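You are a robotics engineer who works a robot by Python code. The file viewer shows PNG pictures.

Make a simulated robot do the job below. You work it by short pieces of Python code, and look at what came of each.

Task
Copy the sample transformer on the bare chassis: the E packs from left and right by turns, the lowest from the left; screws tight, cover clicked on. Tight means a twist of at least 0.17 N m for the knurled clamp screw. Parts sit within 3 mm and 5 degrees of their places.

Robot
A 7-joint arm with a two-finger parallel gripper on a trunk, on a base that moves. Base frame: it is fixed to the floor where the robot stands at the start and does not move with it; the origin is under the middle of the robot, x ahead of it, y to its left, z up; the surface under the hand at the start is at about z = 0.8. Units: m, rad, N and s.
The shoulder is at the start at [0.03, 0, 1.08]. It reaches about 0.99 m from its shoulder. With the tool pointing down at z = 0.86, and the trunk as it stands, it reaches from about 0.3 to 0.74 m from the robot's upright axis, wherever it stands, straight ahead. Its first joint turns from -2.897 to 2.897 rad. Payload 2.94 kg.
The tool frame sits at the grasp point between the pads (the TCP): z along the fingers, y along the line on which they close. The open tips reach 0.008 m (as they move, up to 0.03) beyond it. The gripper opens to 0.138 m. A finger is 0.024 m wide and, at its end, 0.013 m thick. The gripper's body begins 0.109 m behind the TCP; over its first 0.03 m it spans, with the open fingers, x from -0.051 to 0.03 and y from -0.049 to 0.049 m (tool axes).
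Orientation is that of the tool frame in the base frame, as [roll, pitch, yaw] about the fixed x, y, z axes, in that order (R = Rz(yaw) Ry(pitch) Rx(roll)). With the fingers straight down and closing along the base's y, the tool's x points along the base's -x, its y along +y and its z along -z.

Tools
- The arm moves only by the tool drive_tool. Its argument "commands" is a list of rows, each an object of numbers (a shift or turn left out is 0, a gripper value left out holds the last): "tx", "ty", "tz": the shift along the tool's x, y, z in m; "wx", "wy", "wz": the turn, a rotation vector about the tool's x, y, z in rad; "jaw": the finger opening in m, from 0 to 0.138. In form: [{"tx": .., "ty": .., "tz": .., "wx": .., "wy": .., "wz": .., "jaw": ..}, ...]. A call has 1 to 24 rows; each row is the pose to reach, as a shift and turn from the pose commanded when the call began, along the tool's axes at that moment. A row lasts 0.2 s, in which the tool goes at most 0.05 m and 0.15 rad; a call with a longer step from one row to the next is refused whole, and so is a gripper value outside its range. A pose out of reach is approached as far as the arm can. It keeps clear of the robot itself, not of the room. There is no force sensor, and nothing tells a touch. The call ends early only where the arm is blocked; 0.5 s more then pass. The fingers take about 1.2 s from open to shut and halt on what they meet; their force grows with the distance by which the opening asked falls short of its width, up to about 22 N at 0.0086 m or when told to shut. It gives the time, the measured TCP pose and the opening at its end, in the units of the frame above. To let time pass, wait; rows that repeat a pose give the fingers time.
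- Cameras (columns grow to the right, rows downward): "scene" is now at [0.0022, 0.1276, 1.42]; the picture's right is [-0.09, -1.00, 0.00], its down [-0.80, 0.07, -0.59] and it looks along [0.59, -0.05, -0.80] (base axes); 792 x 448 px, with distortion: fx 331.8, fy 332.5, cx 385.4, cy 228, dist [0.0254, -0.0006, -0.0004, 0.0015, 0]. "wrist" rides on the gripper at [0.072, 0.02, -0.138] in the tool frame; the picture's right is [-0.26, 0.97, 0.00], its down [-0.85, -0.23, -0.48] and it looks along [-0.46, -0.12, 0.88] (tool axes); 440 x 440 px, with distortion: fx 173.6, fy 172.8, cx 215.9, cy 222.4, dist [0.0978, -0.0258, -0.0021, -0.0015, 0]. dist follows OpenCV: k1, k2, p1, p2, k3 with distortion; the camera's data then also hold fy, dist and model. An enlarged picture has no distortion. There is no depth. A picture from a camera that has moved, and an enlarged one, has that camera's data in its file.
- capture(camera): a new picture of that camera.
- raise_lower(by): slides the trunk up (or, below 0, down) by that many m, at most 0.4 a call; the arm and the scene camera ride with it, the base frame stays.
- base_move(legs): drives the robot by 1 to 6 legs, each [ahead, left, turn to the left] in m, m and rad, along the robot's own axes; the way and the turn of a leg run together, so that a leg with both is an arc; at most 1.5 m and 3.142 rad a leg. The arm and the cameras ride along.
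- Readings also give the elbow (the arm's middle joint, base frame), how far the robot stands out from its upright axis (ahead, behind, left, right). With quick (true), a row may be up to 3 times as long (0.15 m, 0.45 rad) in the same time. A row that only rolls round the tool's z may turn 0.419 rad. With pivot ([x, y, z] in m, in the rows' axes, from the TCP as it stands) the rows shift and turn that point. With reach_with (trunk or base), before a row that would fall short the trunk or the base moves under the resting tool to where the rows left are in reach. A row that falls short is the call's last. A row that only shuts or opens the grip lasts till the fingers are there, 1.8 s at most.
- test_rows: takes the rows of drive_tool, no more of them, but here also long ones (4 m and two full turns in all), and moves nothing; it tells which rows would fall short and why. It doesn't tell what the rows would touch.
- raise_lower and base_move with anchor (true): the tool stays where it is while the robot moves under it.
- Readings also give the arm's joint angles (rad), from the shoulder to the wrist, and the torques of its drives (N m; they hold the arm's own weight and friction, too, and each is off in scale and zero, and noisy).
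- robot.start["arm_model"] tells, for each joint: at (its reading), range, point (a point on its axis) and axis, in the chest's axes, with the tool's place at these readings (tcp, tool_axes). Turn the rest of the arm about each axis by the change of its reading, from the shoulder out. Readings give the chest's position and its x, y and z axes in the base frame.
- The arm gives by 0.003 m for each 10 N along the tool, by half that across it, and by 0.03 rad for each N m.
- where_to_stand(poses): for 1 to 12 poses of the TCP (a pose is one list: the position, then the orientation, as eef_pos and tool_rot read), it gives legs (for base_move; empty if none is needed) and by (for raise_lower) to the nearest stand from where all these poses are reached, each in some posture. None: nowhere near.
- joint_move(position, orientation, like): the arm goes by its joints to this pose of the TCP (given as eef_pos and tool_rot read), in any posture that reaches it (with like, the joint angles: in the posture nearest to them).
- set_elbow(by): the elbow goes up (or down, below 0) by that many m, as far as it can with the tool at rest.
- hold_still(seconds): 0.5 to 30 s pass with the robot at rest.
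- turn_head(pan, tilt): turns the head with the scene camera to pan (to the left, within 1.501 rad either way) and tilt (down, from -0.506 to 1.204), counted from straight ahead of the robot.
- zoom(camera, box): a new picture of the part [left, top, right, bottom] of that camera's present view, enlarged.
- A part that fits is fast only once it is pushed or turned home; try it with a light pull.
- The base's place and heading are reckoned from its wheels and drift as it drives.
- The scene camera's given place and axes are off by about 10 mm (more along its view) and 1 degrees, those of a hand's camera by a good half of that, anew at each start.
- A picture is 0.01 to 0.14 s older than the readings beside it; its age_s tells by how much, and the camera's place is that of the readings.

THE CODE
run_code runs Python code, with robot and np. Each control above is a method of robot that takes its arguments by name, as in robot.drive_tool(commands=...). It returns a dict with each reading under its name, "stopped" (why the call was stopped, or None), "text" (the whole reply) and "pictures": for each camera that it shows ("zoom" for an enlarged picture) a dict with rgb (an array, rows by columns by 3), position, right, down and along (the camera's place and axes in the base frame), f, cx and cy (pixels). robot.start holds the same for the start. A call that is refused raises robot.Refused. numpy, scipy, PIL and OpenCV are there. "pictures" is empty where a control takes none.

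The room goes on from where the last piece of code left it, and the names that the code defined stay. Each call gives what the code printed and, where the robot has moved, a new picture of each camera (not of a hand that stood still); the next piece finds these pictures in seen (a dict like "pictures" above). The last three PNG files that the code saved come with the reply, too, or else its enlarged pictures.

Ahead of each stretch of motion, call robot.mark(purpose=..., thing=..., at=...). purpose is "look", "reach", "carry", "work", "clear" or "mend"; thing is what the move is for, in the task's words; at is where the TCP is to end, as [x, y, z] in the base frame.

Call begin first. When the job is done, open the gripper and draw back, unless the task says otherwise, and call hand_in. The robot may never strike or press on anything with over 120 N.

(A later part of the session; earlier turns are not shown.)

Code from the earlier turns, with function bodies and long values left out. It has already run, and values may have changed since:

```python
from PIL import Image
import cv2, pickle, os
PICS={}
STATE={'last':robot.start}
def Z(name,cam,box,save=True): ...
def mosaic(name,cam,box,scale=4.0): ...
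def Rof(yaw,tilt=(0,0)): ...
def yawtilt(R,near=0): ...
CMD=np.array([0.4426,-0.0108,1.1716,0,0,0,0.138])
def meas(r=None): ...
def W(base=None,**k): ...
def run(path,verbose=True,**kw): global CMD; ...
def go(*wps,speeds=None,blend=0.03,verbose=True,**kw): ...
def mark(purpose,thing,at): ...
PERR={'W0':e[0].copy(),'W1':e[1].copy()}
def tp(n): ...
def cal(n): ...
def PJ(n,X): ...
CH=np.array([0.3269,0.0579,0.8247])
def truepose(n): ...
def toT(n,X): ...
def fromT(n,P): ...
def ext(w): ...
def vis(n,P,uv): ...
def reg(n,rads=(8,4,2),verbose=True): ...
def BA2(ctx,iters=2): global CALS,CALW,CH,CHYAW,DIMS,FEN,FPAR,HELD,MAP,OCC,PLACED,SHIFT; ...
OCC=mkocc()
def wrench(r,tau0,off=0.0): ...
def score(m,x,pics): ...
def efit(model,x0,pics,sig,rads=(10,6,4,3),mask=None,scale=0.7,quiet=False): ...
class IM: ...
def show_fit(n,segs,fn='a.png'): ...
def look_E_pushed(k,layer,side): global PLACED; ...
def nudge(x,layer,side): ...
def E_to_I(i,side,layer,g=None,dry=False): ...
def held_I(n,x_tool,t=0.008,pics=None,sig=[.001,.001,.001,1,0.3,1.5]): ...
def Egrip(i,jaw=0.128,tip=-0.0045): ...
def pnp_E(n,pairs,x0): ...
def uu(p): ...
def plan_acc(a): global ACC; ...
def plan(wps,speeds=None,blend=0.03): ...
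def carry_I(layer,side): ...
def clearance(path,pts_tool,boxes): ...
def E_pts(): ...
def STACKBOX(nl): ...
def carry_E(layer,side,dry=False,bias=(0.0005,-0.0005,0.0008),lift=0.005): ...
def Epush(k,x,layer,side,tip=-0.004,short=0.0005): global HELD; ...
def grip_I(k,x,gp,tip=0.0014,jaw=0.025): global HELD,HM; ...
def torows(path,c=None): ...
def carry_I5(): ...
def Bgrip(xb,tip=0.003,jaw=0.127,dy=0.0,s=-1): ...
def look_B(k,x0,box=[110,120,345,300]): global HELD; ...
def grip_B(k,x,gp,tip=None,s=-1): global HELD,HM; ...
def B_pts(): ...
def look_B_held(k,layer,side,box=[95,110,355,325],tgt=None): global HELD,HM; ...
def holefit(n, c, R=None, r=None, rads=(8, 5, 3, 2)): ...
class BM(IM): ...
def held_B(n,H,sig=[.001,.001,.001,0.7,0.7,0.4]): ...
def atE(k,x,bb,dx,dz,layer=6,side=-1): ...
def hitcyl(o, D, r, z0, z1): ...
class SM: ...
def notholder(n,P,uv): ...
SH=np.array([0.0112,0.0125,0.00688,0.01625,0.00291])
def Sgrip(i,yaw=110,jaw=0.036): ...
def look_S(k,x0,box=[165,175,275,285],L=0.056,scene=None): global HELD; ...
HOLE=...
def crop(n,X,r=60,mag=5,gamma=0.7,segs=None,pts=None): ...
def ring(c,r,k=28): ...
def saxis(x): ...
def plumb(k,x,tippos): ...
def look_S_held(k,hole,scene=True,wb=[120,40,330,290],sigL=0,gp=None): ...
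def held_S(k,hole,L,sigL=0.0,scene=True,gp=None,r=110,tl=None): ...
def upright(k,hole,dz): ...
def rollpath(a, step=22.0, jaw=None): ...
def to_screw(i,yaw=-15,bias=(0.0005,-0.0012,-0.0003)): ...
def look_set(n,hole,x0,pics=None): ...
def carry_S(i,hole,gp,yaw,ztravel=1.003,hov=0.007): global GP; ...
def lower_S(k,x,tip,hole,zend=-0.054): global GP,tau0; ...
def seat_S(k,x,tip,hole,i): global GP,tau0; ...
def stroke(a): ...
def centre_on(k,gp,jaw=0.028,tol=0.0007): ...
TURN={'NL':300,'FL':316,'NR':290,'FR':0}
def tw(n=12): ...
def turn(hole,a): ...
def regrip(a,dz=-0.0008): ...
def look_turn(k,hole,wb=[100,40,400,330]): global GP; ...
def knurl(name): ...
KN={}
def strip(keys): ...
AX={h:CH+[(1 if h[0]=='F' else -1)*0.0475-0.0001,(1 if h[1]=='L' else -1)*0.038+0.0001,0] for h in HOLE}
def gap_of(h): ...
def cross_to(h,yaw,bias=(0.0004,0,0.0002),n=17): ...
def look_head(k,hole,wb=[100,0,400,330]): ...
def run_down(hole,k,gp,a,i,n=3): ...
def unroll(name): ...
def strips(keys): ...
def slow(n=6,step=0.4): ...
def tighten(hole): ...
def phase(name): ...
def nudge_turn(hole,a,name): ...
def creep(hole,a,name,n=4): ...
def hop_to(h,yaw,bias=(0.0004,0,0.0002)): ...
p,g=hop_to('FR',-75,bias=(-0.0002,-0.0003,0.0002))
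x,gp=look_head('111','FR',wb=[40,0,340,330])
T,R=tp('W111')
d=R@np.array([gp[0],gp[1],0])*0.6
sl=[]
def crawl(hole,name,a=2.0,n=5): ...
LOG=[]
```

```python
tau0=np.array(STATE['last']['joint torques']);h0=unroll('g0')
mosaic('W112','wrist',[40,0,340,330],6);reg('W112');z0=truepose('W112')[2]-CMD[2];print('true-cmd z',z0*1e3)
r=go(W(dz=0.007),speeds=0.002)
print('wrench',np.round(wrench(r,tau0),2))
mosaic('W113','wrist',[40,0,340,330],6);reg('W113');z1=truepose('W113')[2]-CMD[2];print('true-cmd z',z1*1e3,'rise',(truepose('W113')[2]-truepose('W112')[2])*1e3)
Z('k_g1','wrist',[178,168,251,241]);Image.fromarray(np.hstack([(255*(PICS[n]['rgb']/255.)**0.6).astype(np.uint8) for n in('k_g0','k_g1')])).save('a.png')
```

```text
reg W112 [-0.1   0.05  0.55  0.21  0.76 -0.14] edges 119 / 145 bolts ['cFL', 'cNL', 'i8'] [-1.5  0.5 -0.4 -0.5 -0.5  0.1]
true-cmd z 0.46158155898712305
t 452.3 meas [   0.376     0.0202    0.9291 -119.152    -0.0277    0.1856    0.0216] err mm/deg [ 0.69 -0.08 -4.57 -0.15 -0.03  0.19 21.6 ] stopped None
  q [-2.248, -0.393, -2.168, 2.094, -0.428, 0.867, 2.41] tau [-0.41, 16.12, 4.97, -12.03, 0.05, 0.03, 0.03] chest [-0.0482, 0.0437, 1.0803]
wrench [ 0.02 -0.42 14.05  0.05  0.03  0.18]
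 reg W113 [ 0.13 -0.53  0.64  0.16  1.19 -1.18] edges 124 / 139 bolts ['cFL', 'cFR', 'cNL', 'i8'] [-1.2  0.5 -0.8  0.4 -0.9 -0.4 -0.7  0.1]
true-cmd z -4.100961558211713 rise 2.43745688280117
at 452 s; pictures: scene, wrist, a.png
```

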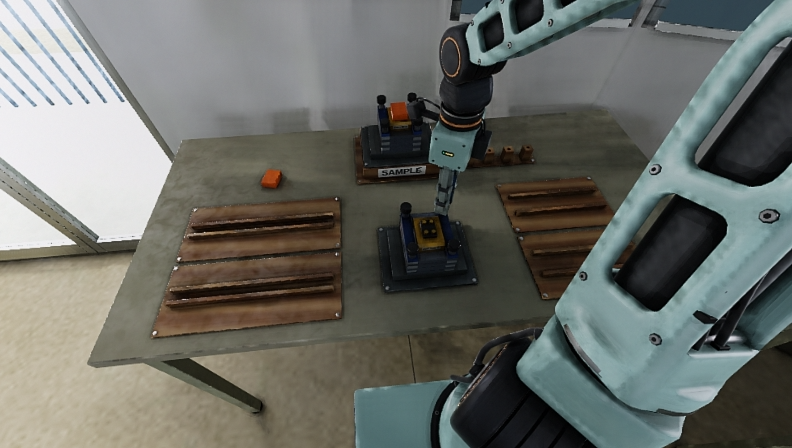

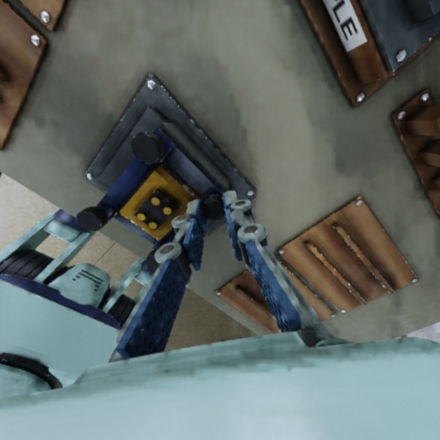

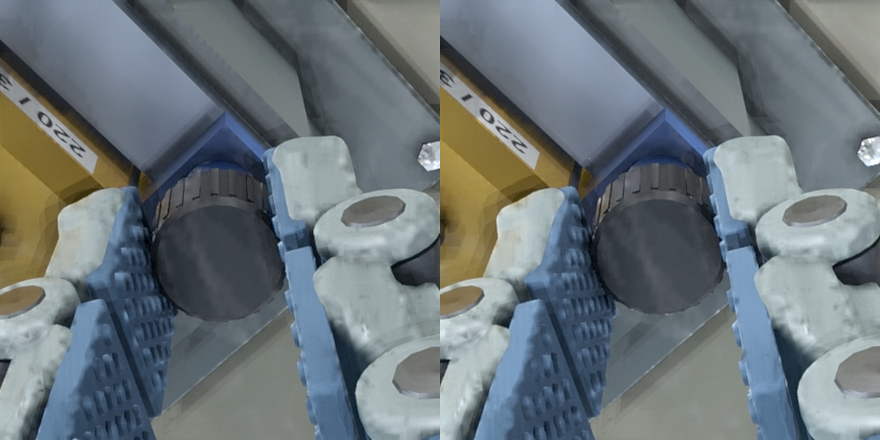

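```python
mark('work','clamp screw 4',W(z=0.9144))
run([W(jaw=0.031)],verbose=False)
run(rollpath(95),verbose=False)
x,gp=look_head('114','FR',wb=[40,0,340,330])
T,R=tp('W114');d=R@np.array([gp[0],gp[1],0])*0.8;dz=(CH[2]+0.0605+ext(0.022))-T[2]
def finger_pts(w):
    zt=ext(w);return np.array([[a,sg*(w/2+b),zt-c] for sg in(1,-1) for a in np.linspace(-0.0123,0.0123,7) for b in(0,0.007,0.0145) for c in(0,0.005,0.01,0.02)])
print(d,dz,CMD)
for yw in(-14,-24,-44,-64,-74):
    v=W(dx=d[0],dy=d[1],dz=dz,yaw=yw);X=v[:3]+(T-CMD[:3])+finger_pts(0.031)@Rof(yw).T
    print(yw,[round(float(np.linalg.norm(np.maximum(np.maximum(np.array([a[0] for a in b])-X,X-np.array([a[1] for a in b])),0),axis=1).min())*1e3,1) for b in OCC+[STACKBOX(7)]])
```

```text
reg W114 [-0.11  0.42  0.89 -0.78  0.4  -0.93] edges 138 / 141 bolts ['cFL', 'cFR', 'cNR', 'i3', 'i4', 'i5', 'i6', 'k1', 'k2'] [ 0.2 -0.9 -2.5  0.3  0.2  0.  -0.1  0.2 -0.6  0.2  0.2  0.2 -0.1  0.  -0.3 -0.1 -0.3 -0.2]
 true-cmd [ 0.22 -0.63  1.06  0.27 -0.13  0.12 -0.4 ]
 reg S114 [ 0.15  0.    0.08  0.    0.09 -0.05] edges 203 / 219 bolts ['cFL', 'cFR', 'cNL', 'cNR'] [-0.   0.1 -0.3  0.7 -0.1  0.2 -0.   0.2]
  score 90 of 137
  FR head off [-0.15  0.12 28.32] gap -0.43
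 head in tool [-0.28  0.08 25.37] depth 4.01 predicted gap -0.24
[ 0.0002 -0.     -0.    ] -0.019814339397815628 [  0.3753   0.0203   0.9337 -24.       0.       0.       0.031 ]
-14 [2.8, 18.1, 19.7, 4.2]
-24 [6.0, 21.0, 19.7, 4.2]
-44 [12.6, 26.3, 19.7, 4.2]
-64 [5.8, 19.8, 19.7, 4.2]
-74 [2.5, 17.1, 19.7, 4.2]
at 455 s; pictures: scene, wrist, a.png
```

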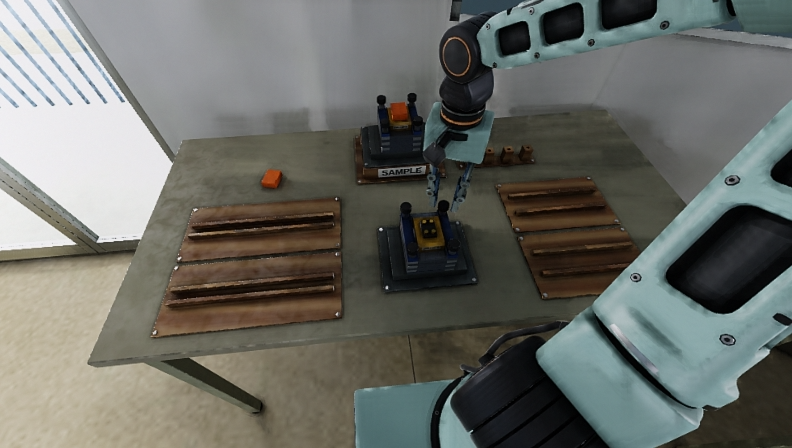

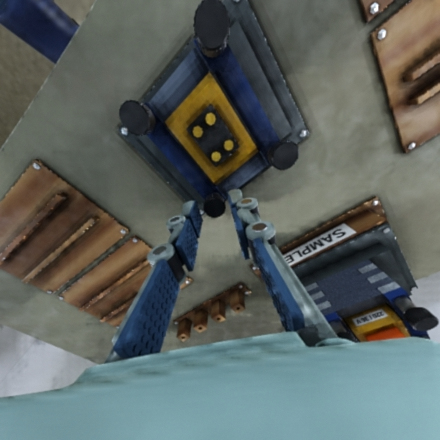

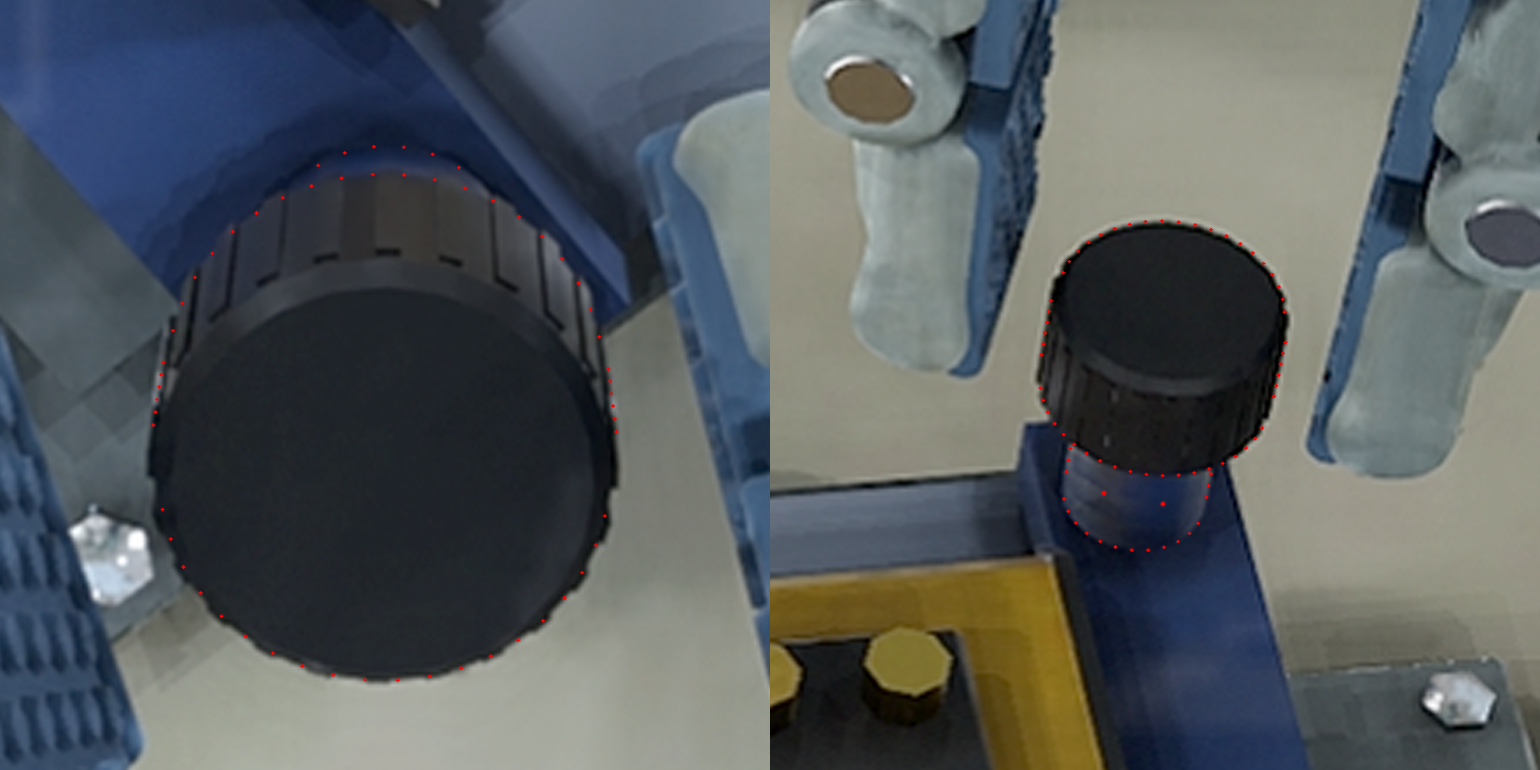

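```python
HZ=0.018
def unroll(name):
    n='k_'+name;Z(n,'wrist',[178,171,251,244]);T,R=tp(n)
    x0=np.array([*fromT(n,[0,0,HZ]),*yawtilt(R,0)[1],*SH,0.03]);st=[np.r_[R@np.array([a,0,0]),np.zeros(8)] for a in(-0.002,-0.001,0,0.001,0.002)]
    best=None
    for d in st:
        m=SM();xx=efit(m,x0+d,[n],[.001,.001,.0003,0,0,0,0,0,0,0,0],rads=(6,4,3,2),mask=vis,quiet=True);s=score(m,xx,[n])
        if best is None or s>best[0]: best=(s,xx)
    h=toT(n,best[1][:3]);A,Zz=np.meshgrid(np.radians(np.arange(-40,70,0.25)),np.arange(0.0105,-0.001,-0.0001))
    P=np.stack([h[0]+0.011*np.cos(A),h[1]+0.011*np.sin(A),h[2]+Zz],-1).reshape(-1,3);uv=PJ(n,T+P@R.T).reshape(*A.shape,2).astype(np.float32)
    im=cv2.remap(PICS[n]['rgb'],uv[...,0],uv[...,1],cv2.INTER_CUBIC).astype(float).mean(2);im=im/np.median(im)
    KN[name]=np.clip(im*110,0,255).astype(np.uint8);return h
go(W(dx=d[0],dy=d[1],dz=dz),speeds=0.008,verbose=False);run([W(jaw=0.0)])
HZ=0.0056
print(unroll('h0'));STATE['ph']=phase('h0');print(STATE['ph'])
for j in range(1,7): creep('FR',4,'h%d'%j)
strips([k for k in KN if k[0]=='h'])
```

```text
t 457.3 meas [  0.3755   0.0194   0.9134 -23.9261   0.0328   0.2989   0.0217] err mm/deg [-0.04 -0.86 -0.45  0.07  0.03  0.3  21.7 ] stopped None
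  q [-2.058, -0.667, -1.848, 2.107, -0.791, 0.997, 1.061] tau [-1.36, 11.43, 6.07, -6.59, 0.33, -0.22, 0.01] chest [-0.0492, 0.0436, 1.0799]
[-0.      0.0001  0.0053]
0.5108253248887851
   h1 t 458.4 tau7 0.22 lag 0.35 phase 13.2 slip 2.3 q7 1.115 head [ 0.2 -0.1  5.1] w 0.0212 tau [0.68, -0.47]
   h2 t 459.9 tau7 0.16 lag 0.05 phase 9.1 slip 4.1 q7 1.171 head [ 0.2 -0.1  5. ] w 0.0212 tau [0.17, 0.08]
   h3 t 460.9 tau7 0.26 lag 0.5 phase 6.2 slip 2.8 q7 1.223 head [ 0.4 -0.1  5. ] w 0.0216 tau [0.31, -0.06]
   h4 t 462.0 tau7 0.23 lag 0.32 phase 2.0 slip 4.2 q7 1.283 head [ 0.6 -0.   5.2] w 0.0216 tau [0.27, -0.06]
   h5 t 463.1 tau7 0.22 lag 0.25 phase 13.4 slip 3.6 q7 1.34 head [ 0.8 -0.   5.2] w 0.0216 tau [0.55, 0.28]
   h6 t 464.2 tau7 0.21 lag 0.07 phase 9.6 slip 3.8 q7 1.4 head [ 0.6 -0.1  5.1] w 0.0216 tau [0.25, -0.06]
at 464 s; pictures: scene, wrist, b.png
```

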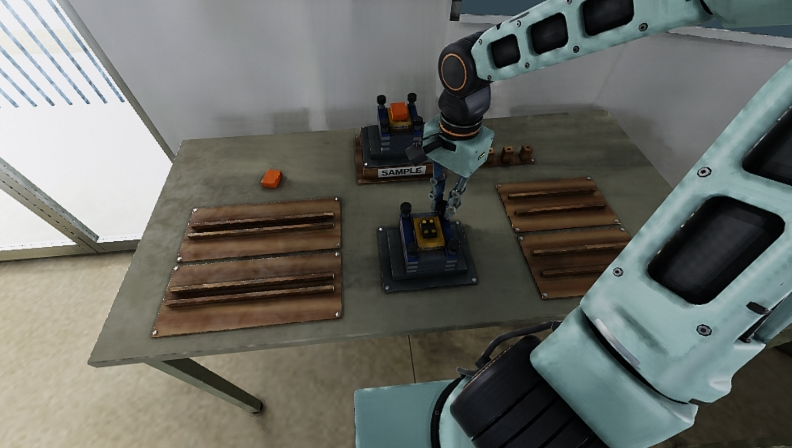

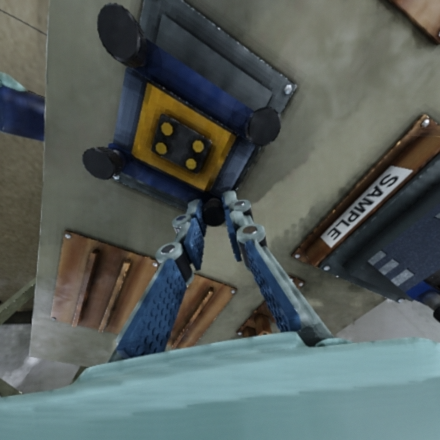

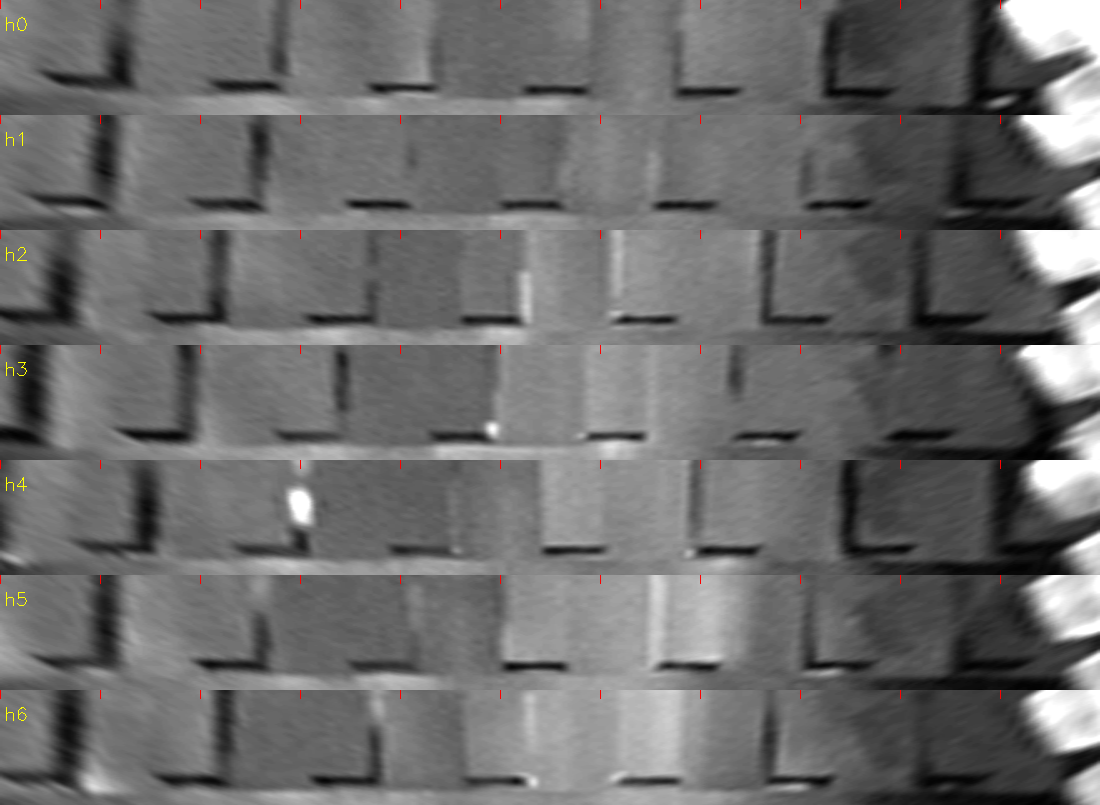

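```python
r=robot.hold_still(seconds=2.0);print(r['joint torques']);STATE['last']=r
for j,(a,n) in enumerate([(1.2,3),(1.2,3),(1.2,3),(1.2,3)]): crawl('FR','i%d'%j,a=a,n=n)
strips(['h6']+[k for k in KN if k[0]=='i'])
```

```text
[-0.04, 11.92, 5.48, -7.25, 0.16, -0.11, 0.06]
   i0 t 467.0 tau7 0.21 lag 0.41 phase 9.0 slip 0.6 head [ 0.7 -0.1  5.1] q [-2.096, -0.586, -1.932] tau [-0.14, 12.68, 5.18, -7.35, 0.27, -0.2]
   i1 t 467.8 tau7 0.19 lag 0.35 phase 7.8 slip 1.2 head [ 0.6 -0.1  5. ] q [-2.1, -0.583, -1.937] tau [-0.64, 12.72, 5.25, -7.45, 0.3, -0.2]
   i2 t 468.5 tau7 0.21 lag 0.4 phase 6.5 slip 1.3 head [ 0.5 -0.1  5. ] q [-2.103, -0.579, -1.943] tau [-1.38, 12.27, 5.99, -7.41, 0.59, -0.48]
   i3 t 469.2 tau7 0.23 lag 0.46 phase 4.4 slip 2.1 head [0.3 0.1 5.4] q [-2.105, -0.576, -1.946] tau [-0.96, 12.57, 5.33, -7.4, 0.31, -0.16]
at 469 s; pictures: scene, wrist, b.png
```

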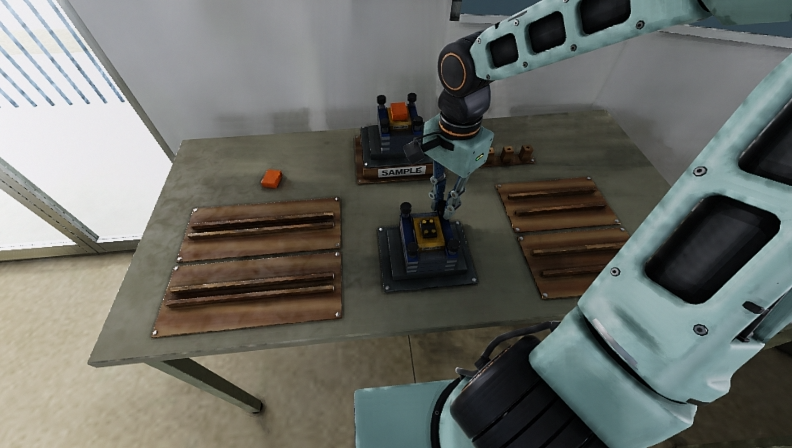

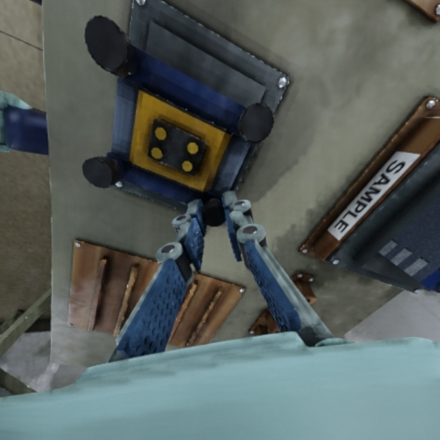

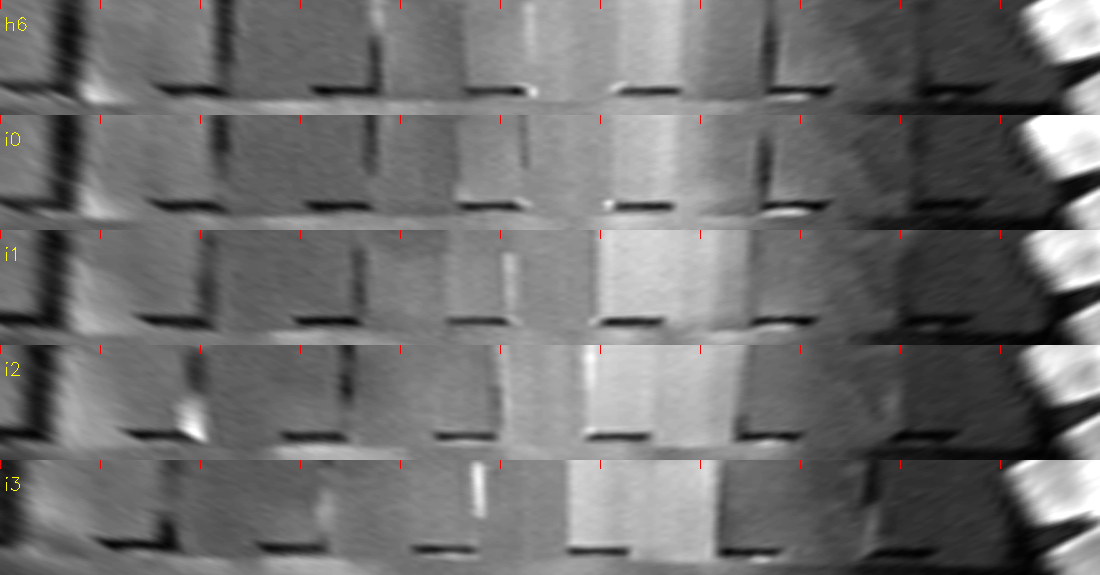

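```python
import inspect
r=robot.capture(camera='wrist');Image.fromarray(r['pictures']['wrist']['rgb']).resize((880,880),Image.LANCZOS).save('a.png')
mosaic('S115','scene',[365,150,485,300],6)
Image.fromarray(PICS['S115']['rgb']).save('b.png')
print(SH, AX, HOLE)
print(LOG)
print(STATE['last']['text'])
```

```text
[0.0112 0.0125 0.0069 0.0163 0.0029] {'NL': array([0.2806, 0.0957, 0.825 ]), 'FL': array([0.3756, 0.0957, 0.825 ]), 'NR': array([0.2806, 0.0197, 0.825 ]), 'FR': array([0.3756, 0.0197, 0.825 ])} {'NL': array([0.2807, 0.0957, 0.881 ]), 'FL': array([0.3757, 0.0954, 0.881 ]), 'NR': array([0.2809, 0.0195, 0.881 ]), 'FR': array([0.3759, 0.0194, 0.881 ])}
[('FR', np.float64(7.902310808218853), 0.21), ('FR', np.float64(5.665338756084861), 0.24), ('FR', np.float64(4.403750419467236), 0.15), ('FR', np.float64(4.370066068589298), 0.15), ('FR', np.float64(1.7932709965294824), 0.17), ('FR', np.float64(14.421639167562766), 0.17), ('FR', np.float64(12.489973621266632), 0.17), ('FR', np.float64(10.612415256844121), 0.21), ('FR', np.float64(9.016246951060577), 0.21), ('FR', np.float64(7.804250245931805), 0.19), ('FR', np.float64(6.503331849668002), 0.21), ('FR', np.float64(4.410219932195776), 0.23)]
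time: 469.2
eef_pos: [0.3755, 0.0191, 0.9138]
tool_rot: [-3.138, -0.002, 2.228]
gripper_width: 0.021
joint angles: [-2.105, -0.576, -1.946, 2.107, -0.682, 0.93, 1.463]
joint torques: [-0.96, 12.57, 5.33, -7.4, 0.31, -0.16, 0.23]
elbow: [0.1152, -0.1189, 1.375]
joints allow a turn about the tool's z of: [1.92, -4.887]
trunk travel left (down, up): [-0.3, 0.154]
robot x, y, heading: [-0.0504, 0.045, -0.001]
stands out: [0.482, 0.283, 0.283, 0.283]
chest position: [-0.049, 0.0437, 1.0799]
chest axes: [[1.0, -0.0003, -0.0002], [0.0003, 1.0, 0.0001], [0.0002, -0.0001, 1.0]]
head pan, tilt: [-0.089, 0.935]
at 469 s; pictures: a.png, b.png
```

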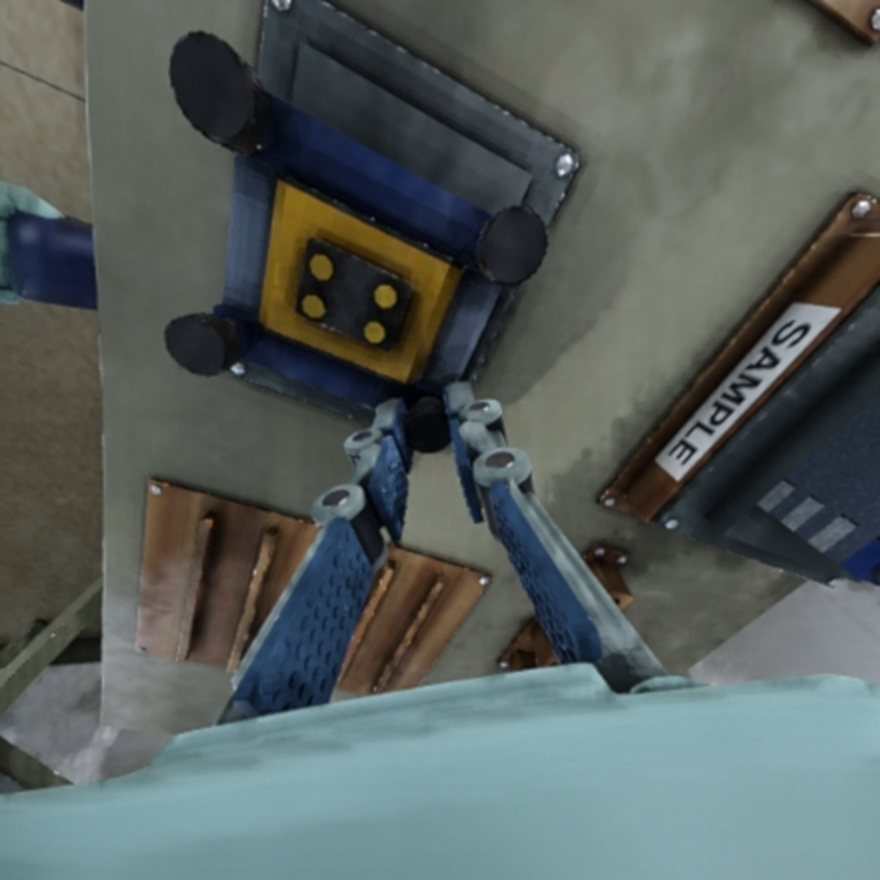

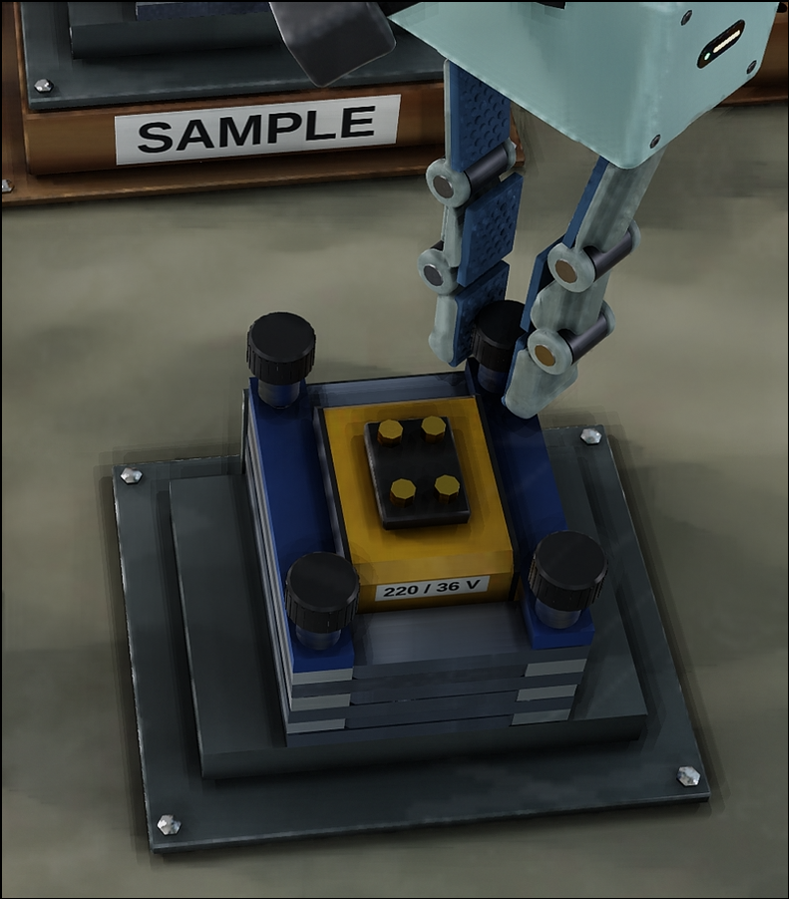

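```python
r=robot.zoom(camera='scene',box=[425,205,470,250]);a=Image.fromarray(r['pictures']['zoom']['rgb']);print(a.size)
a.resize((a.size[0]*2,a.size[1]*2),Image.LANCZOS).save('a.png')
r=robot.zoom(camera='wrist',box=[178,171,251,244]);a=Image.fromarray(r['pictures']['zoom']['rgb']);a.resize((880,880),Image.LANCZOS).save('b.png')
print([ (w,round(ext(w),4)) for w in (0,0.006,0.014,0.022,0.03,0.046)],FPAR)
```

```text
(792, 447)
[(0, np.float64(0.0273)), (0.006, np.float64(0.028)), (0.014, np.float64(0.0288)), (0.022, np.float64(0.0294)), (0.03, np.float64(0.0297)), (0.046, np.float64(0.0296))] [ 0.0132  0.0134  0.0145  0.0135  0.04   -0.0482  0.0691  0.033   0.    ]
at 469 s; pictures: a.png, b.png
```

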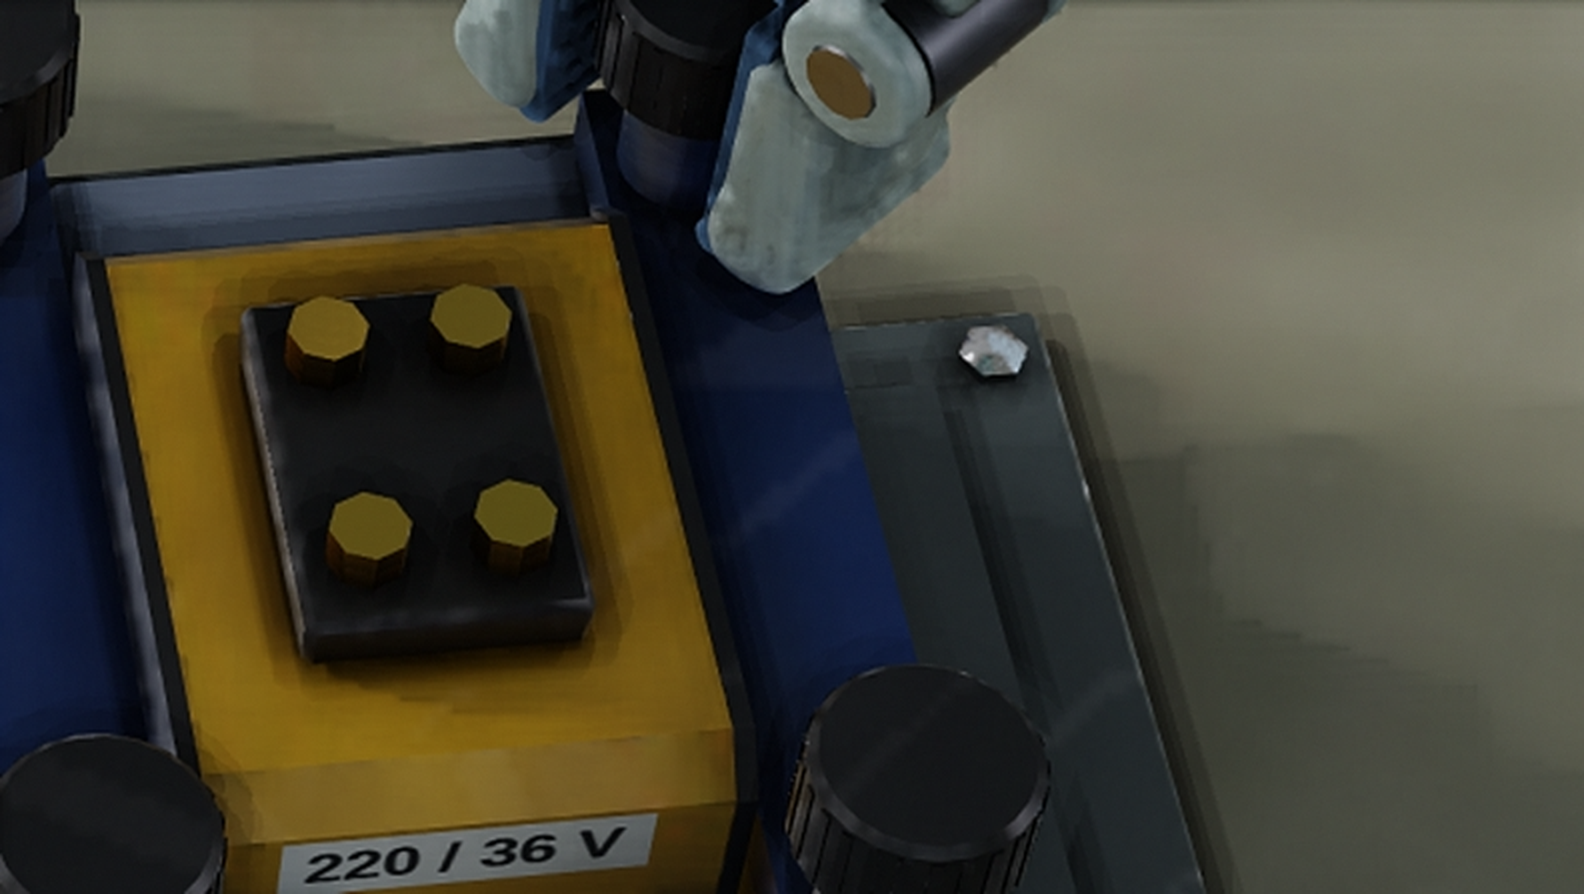

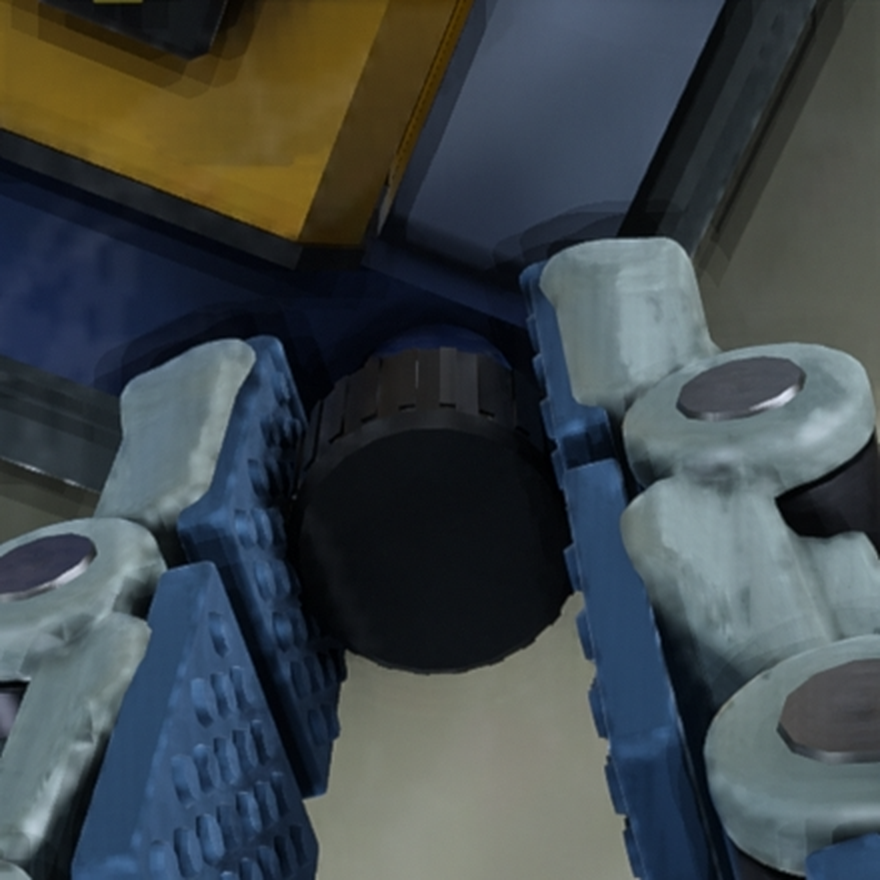

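```python
SK={}
def sstrip(hole,name,zt=None,n=3):
    zt=HOLE[hole][2]+SH[1]+SH[3] if zt is None else zt
    ims=[]
    for j in range(n):
        k='sk_%s_%d'%(name,j);Z(k,'scene',[365+j,190+j,497+j,265+j] if hole[0]=='F' else [365+j,225+j,497+j,300+j]);PERR[k]=PERR['S115'].copy()
        C,_=cal(k);a0=np.arctan2(C[1]-AX[hole][1],C[0]-AX[hole][0])
        A,Zz=np.meshgrid(a0+np.radians(np.arange(-70,70,0.25)),np.arange(0.003,-0.016,-0.0001))
        P=np.stack([AX[hole][0]+0.011*np.cos(A),AX[hole][1]+0.011*np.sin(A),zt+Zz],-1).reshape(-1,3);uv=PJ(k,P).reshape(*A.shape,2).astype(np.float32)
        ims.append(cv2.remap(PICS[k]['rgb'],uv[...,0],uv[...,1],cv2.INTER_CUBIC).astype(float).mean(2));del PICS[k]
    SK[name]=np.mean(ims,0);return SK[name]
def sshow(keys,f='a.png'):
    Image.fromarray(np.vstack([np.clip(SK[k]*5,0,255).astype(np.uint8) for k in keys])).resize((1120,190*len(keys)),Image.BICUBIC).save(f)
reg('S115')
for h in('NL','NR','FR'): sstrip(h,h+'0')
sstrip('FL','FL0',zt=0.9125)
sshow(['NL0','NR0','FR0','FL0'])
```

```text
reg S115 [ 0.1   0.04  0.15 -0.01  0.01 -0.12] edges 201 / 218 bolts ['cFL', 'cFR', 'cNL', 'cNR'] [ 0.   0.1 -0.2  0.6 -0.   0.2 -0.2  0.5]
at 469 s; pictures: a.png
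```

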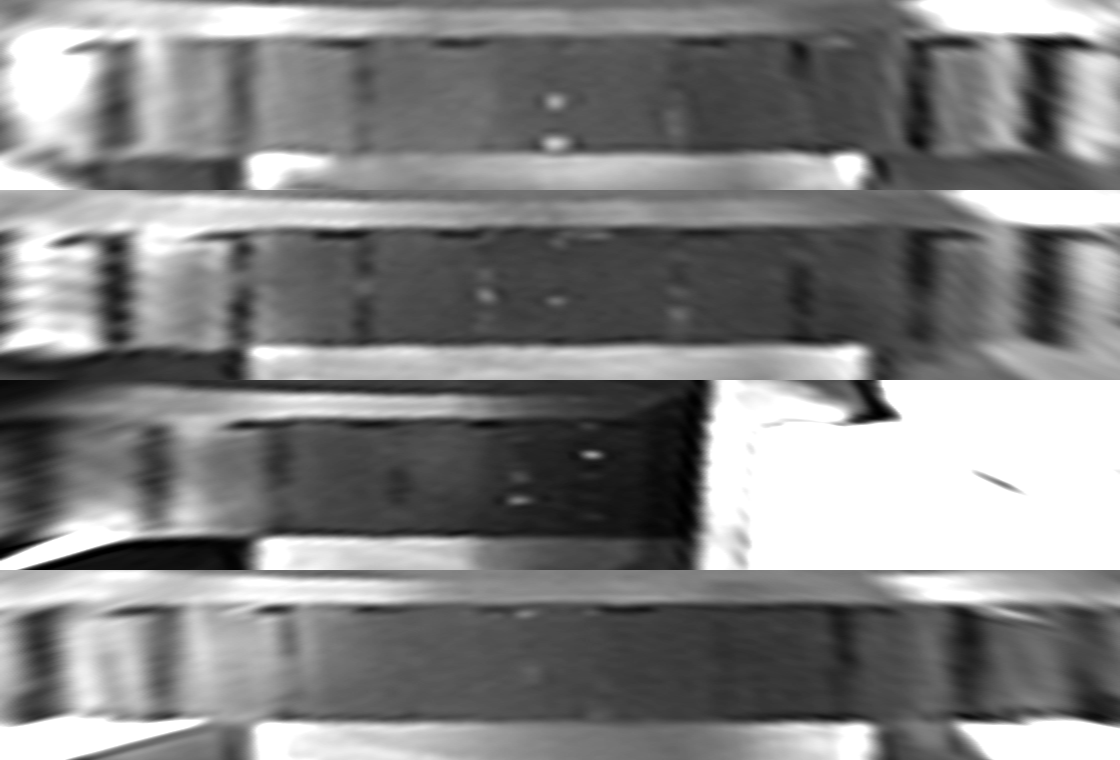

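```python
ZT=HOLE['FR'][2]+SH[1]+SH[3];zc=ZT+ext(0);print(ZT,zc)
g=W(x=AX['FR'][0]-0.0002,y=AX['FR'][1]+0.0004,z=zc+0.0025,jaw=0.0)
mark('reach','clamp screw 4',g)
run([W(jaw=0.029)],verbose=False)
run([W(dz=0.006),W(dz=0.016),W(g,z=zc+0.0015,jaw=0.029),W(g,z=zc+0.0045,jaw=0.029)],verbose=False)
r=run([W(g,z=zc+0.0035),W(g),W(g)])
print(r['text'])
TAU0=np.array(r['joint torques'])
mosaic('W116','wrist',[100,40,400,330],6);reg('W116');print(np.round((truepose('W116')-CMD)*[1e3,1e3,1e3,1,1,1,1e3],2))
mosaic('S116','scene',[365,175,485,300],6);reg('S116')
X=np.array([*AX['FR'][:2],ZT]);print('head in tool',np.round(toT('W116',X)*1e3,2))
ims=[crop(q,X,r=110,mag=3.5) for q in('W116','S116')];Image.fromarray(np.hstack(ims)).save('a.png')
PERR['S115']=PERR['S116'].copy();sstrip('FR','FR1');sshow(['FR0','FR1'],'b.png')
```

```text
0.9097872198289834 0.9370489132000148
t 472.8 meas [  0.3759   0.0192   0.9403 -52.9178   0.0018   0.1876   0.    ] err mm/deg [ 0.48 -0.94  0.75 -0.12  0.    0.19  0.  ] stopped None
  q [-2.054, -0.538, -1.883, 2.082, -0.625, 0.983, 1.428] tau [-0.68, 10.51, 4.41, -6.52, 0.04, 0.0, 0.08] chest [-0.0491, 0.0437, 1.0799]
time: 472.8
eef_pos: [0.3759, 0.0192, 0.9403]
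tool_rot: [-3.139, -0.002, 2.218]
gripper_width: 0.0
joint angles: [-2.054, -0.538, -1.883, 2.082, -0.625, 0.983, 1.428]
joint torques: [-0.68, 10.51, 4.41, -6.52, 0.04, 0.0, 0.08]
elbow: [0.1013, -0.1093, 1.3846]
joints allow a turn about the tool's z of: [1.92, -4.887]
trunk travel left (down, up): [-0.3, 0.154]
robot x, y, heading: [-0.0504, 0.0449, -0.001]
stands out: [0.481, 0.283, 0.283, 0.283]
chest position: [-0.0491, 0.0437, 1.0799]
chest axes: [[1.0, -0.0003, 0.0], [0.0003, 1.0, 0.0], [0.0, 0.0, 1.0]]
head pan, tilt: [-0.089, 0.935]
 reg W116 [ 0.76 -0.4  -0.29 -0.05  0.8  -0.58] edges 136 / 136 bolts ['cFL', 'cNR', 'sNR', 'tNR', 'k1', 'k2'] [-0.6 -0.9 -1.  -1.9 -0.6 -0.  -1.1 -1.4 -0.2  0.2  0.2  0.4]
[ 0.35 -0.69  0.67 -0.11 -0.02  0.29  0.  ]
 reg S116 [ 0.14  0.01  0.07  0.07  0.08 -0.  ] edges 199 / 219 bolts ['cFL', 'cFR', 'cNL', 'cNR'] [-0.3  0.1 -0.3  0.6  0.1  0.3 -0.3  0.3]
head in tool [ 0.24  0.19 30.43]
at 473 s; pictures: scene, wrist, a.png, b.png
```

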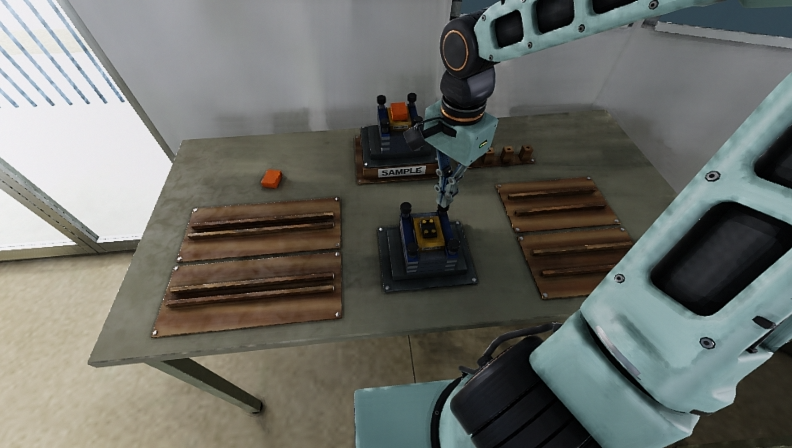

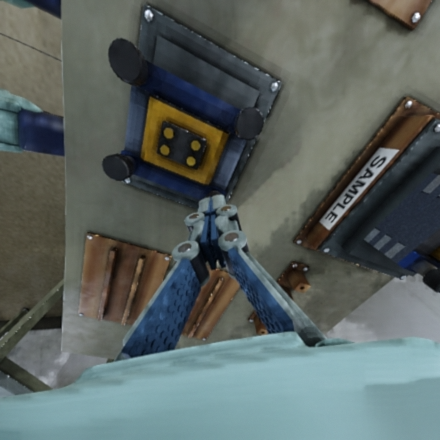

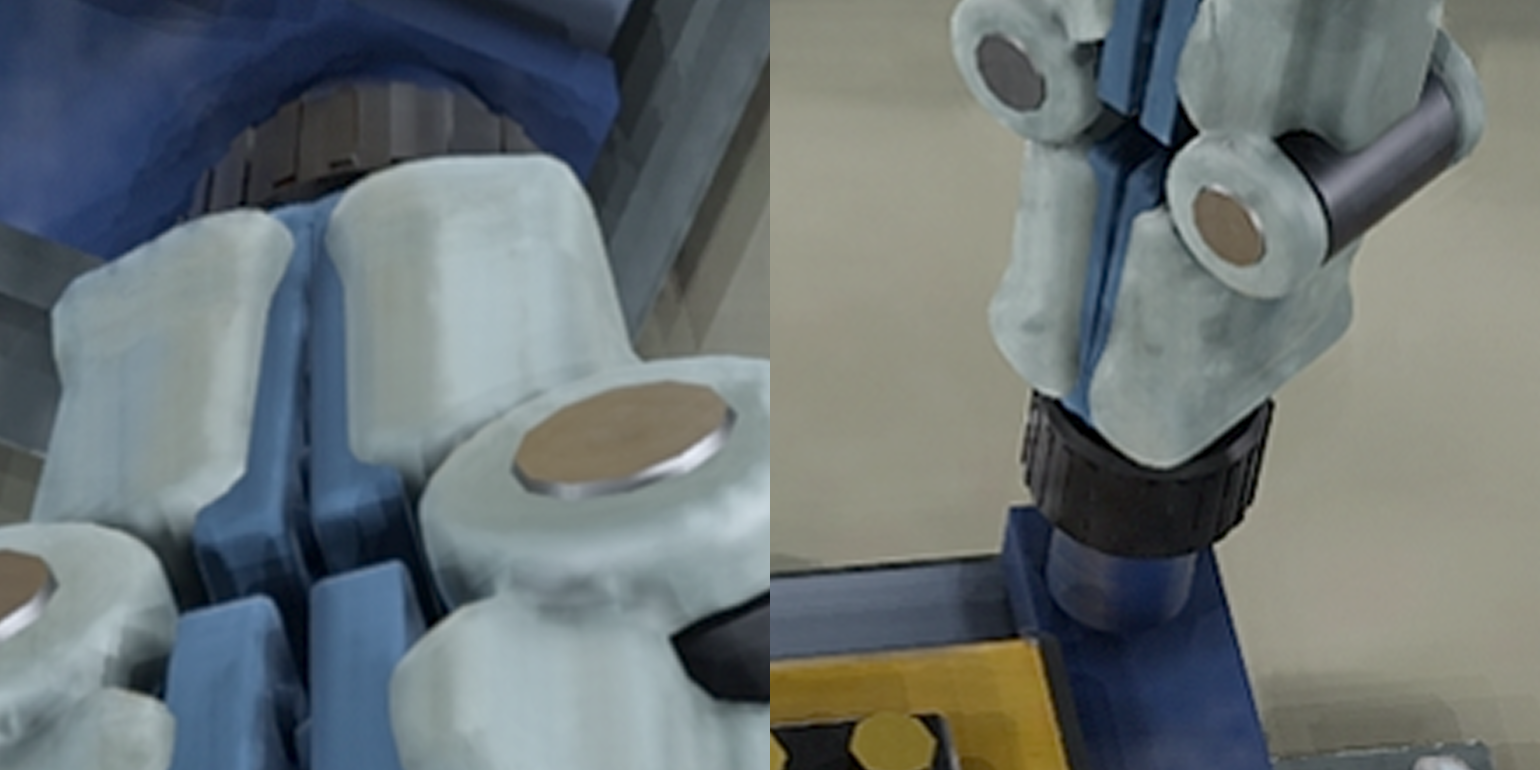

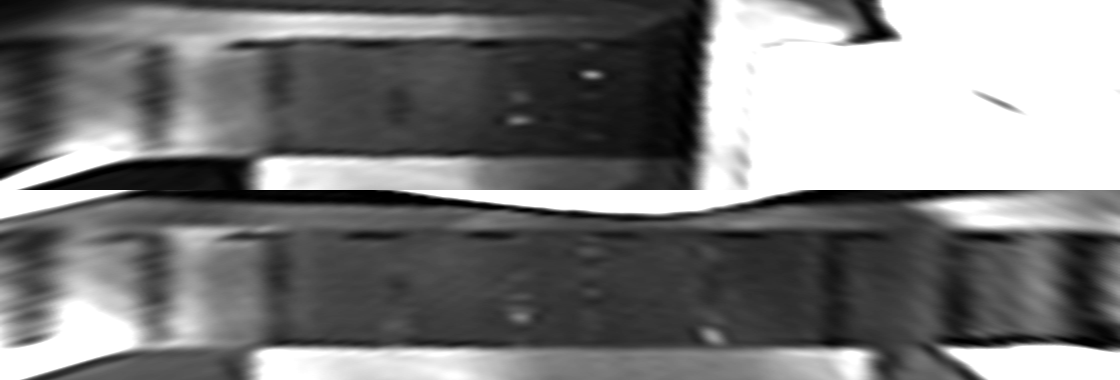

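```python
g=W(z=zc-0.0115)
mark('work','clamp screw 4',g)
z0=CMD[2];r=run([W(z=z0+(g[2]-z0)*s) for s in(0.15,0.35,0.6,0.85,1.0)])
print(np.round(wrench(r,TAU0,off=0.027),2))
mosaic('W117','wrist',[100,40,400,330],6);reg('W117');print(np.round((truepose('W117')-CMD)*[1e3,1e3,1e3,1,1,1,1e3],2))
mosaic('S117','scene',[365,175,485,300],6);reg('S117')
print('head in tool',np.round(toT('W117',X)*1e3,2))
ims=[crop(q,X,r=110,mag=3.5) for q in('W117','S117')];Image.fromarray(np.hstack(ims)).save('a.png')
PERR['S115']=PERR['S117'].copy();sstrip('FR','FR2');sshow(['FR1','FR2'],'b.png')
```

```text
t 474.0 meas [  0.3756   0.0197   0.9348 -52.9752  -0.0253  -0.0616   0.    ] err mm/deg [ 0.18 -0.44  9.25 -0.18 -0.03 -0.06  0.  ] stopped None
  q [-2.07, -0.546, -1.901, 2.086, -0.641, 0.97, 1.44] tau [-1.53, 4.26, 0.23, -0.71, 0.04, -0.86, 0.1] chest [-0.0503, 0.0434, 1.0799]
[  4.61   1.95 -29.07  -0.19   0.64  -0.02]
 reg W117 [ 0.61 -0.91  1.05 -0.14  0.85  0.26] edges 131 / 132 bolts ['cFL', 'cNR', 'sNR', 'tNR', 'k1', 'k2'] [-0.1 -1.1 -1.8 -2.5 -0.5 -0.  -1.  -1.4 -0.1  0.2  0.4  0.3]
[ 0.27 -0.59 10.25 -0.12 -0.08  0.04  0.  ]
 reg S117 [ 0.18 -0.01  0.09 -0.01  0.07  0.01] edges 203 / 216 bolts ['cFL', 'cFR', 'cNL', 'cNR'] [ 0.   0.1 -0.3  0.9  0.   0.1 -0.1  0.4]
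head in tool [ 0.22  0.1  26.01]
at 474 s; pictures: scene, wrist, a.png, b.png
```

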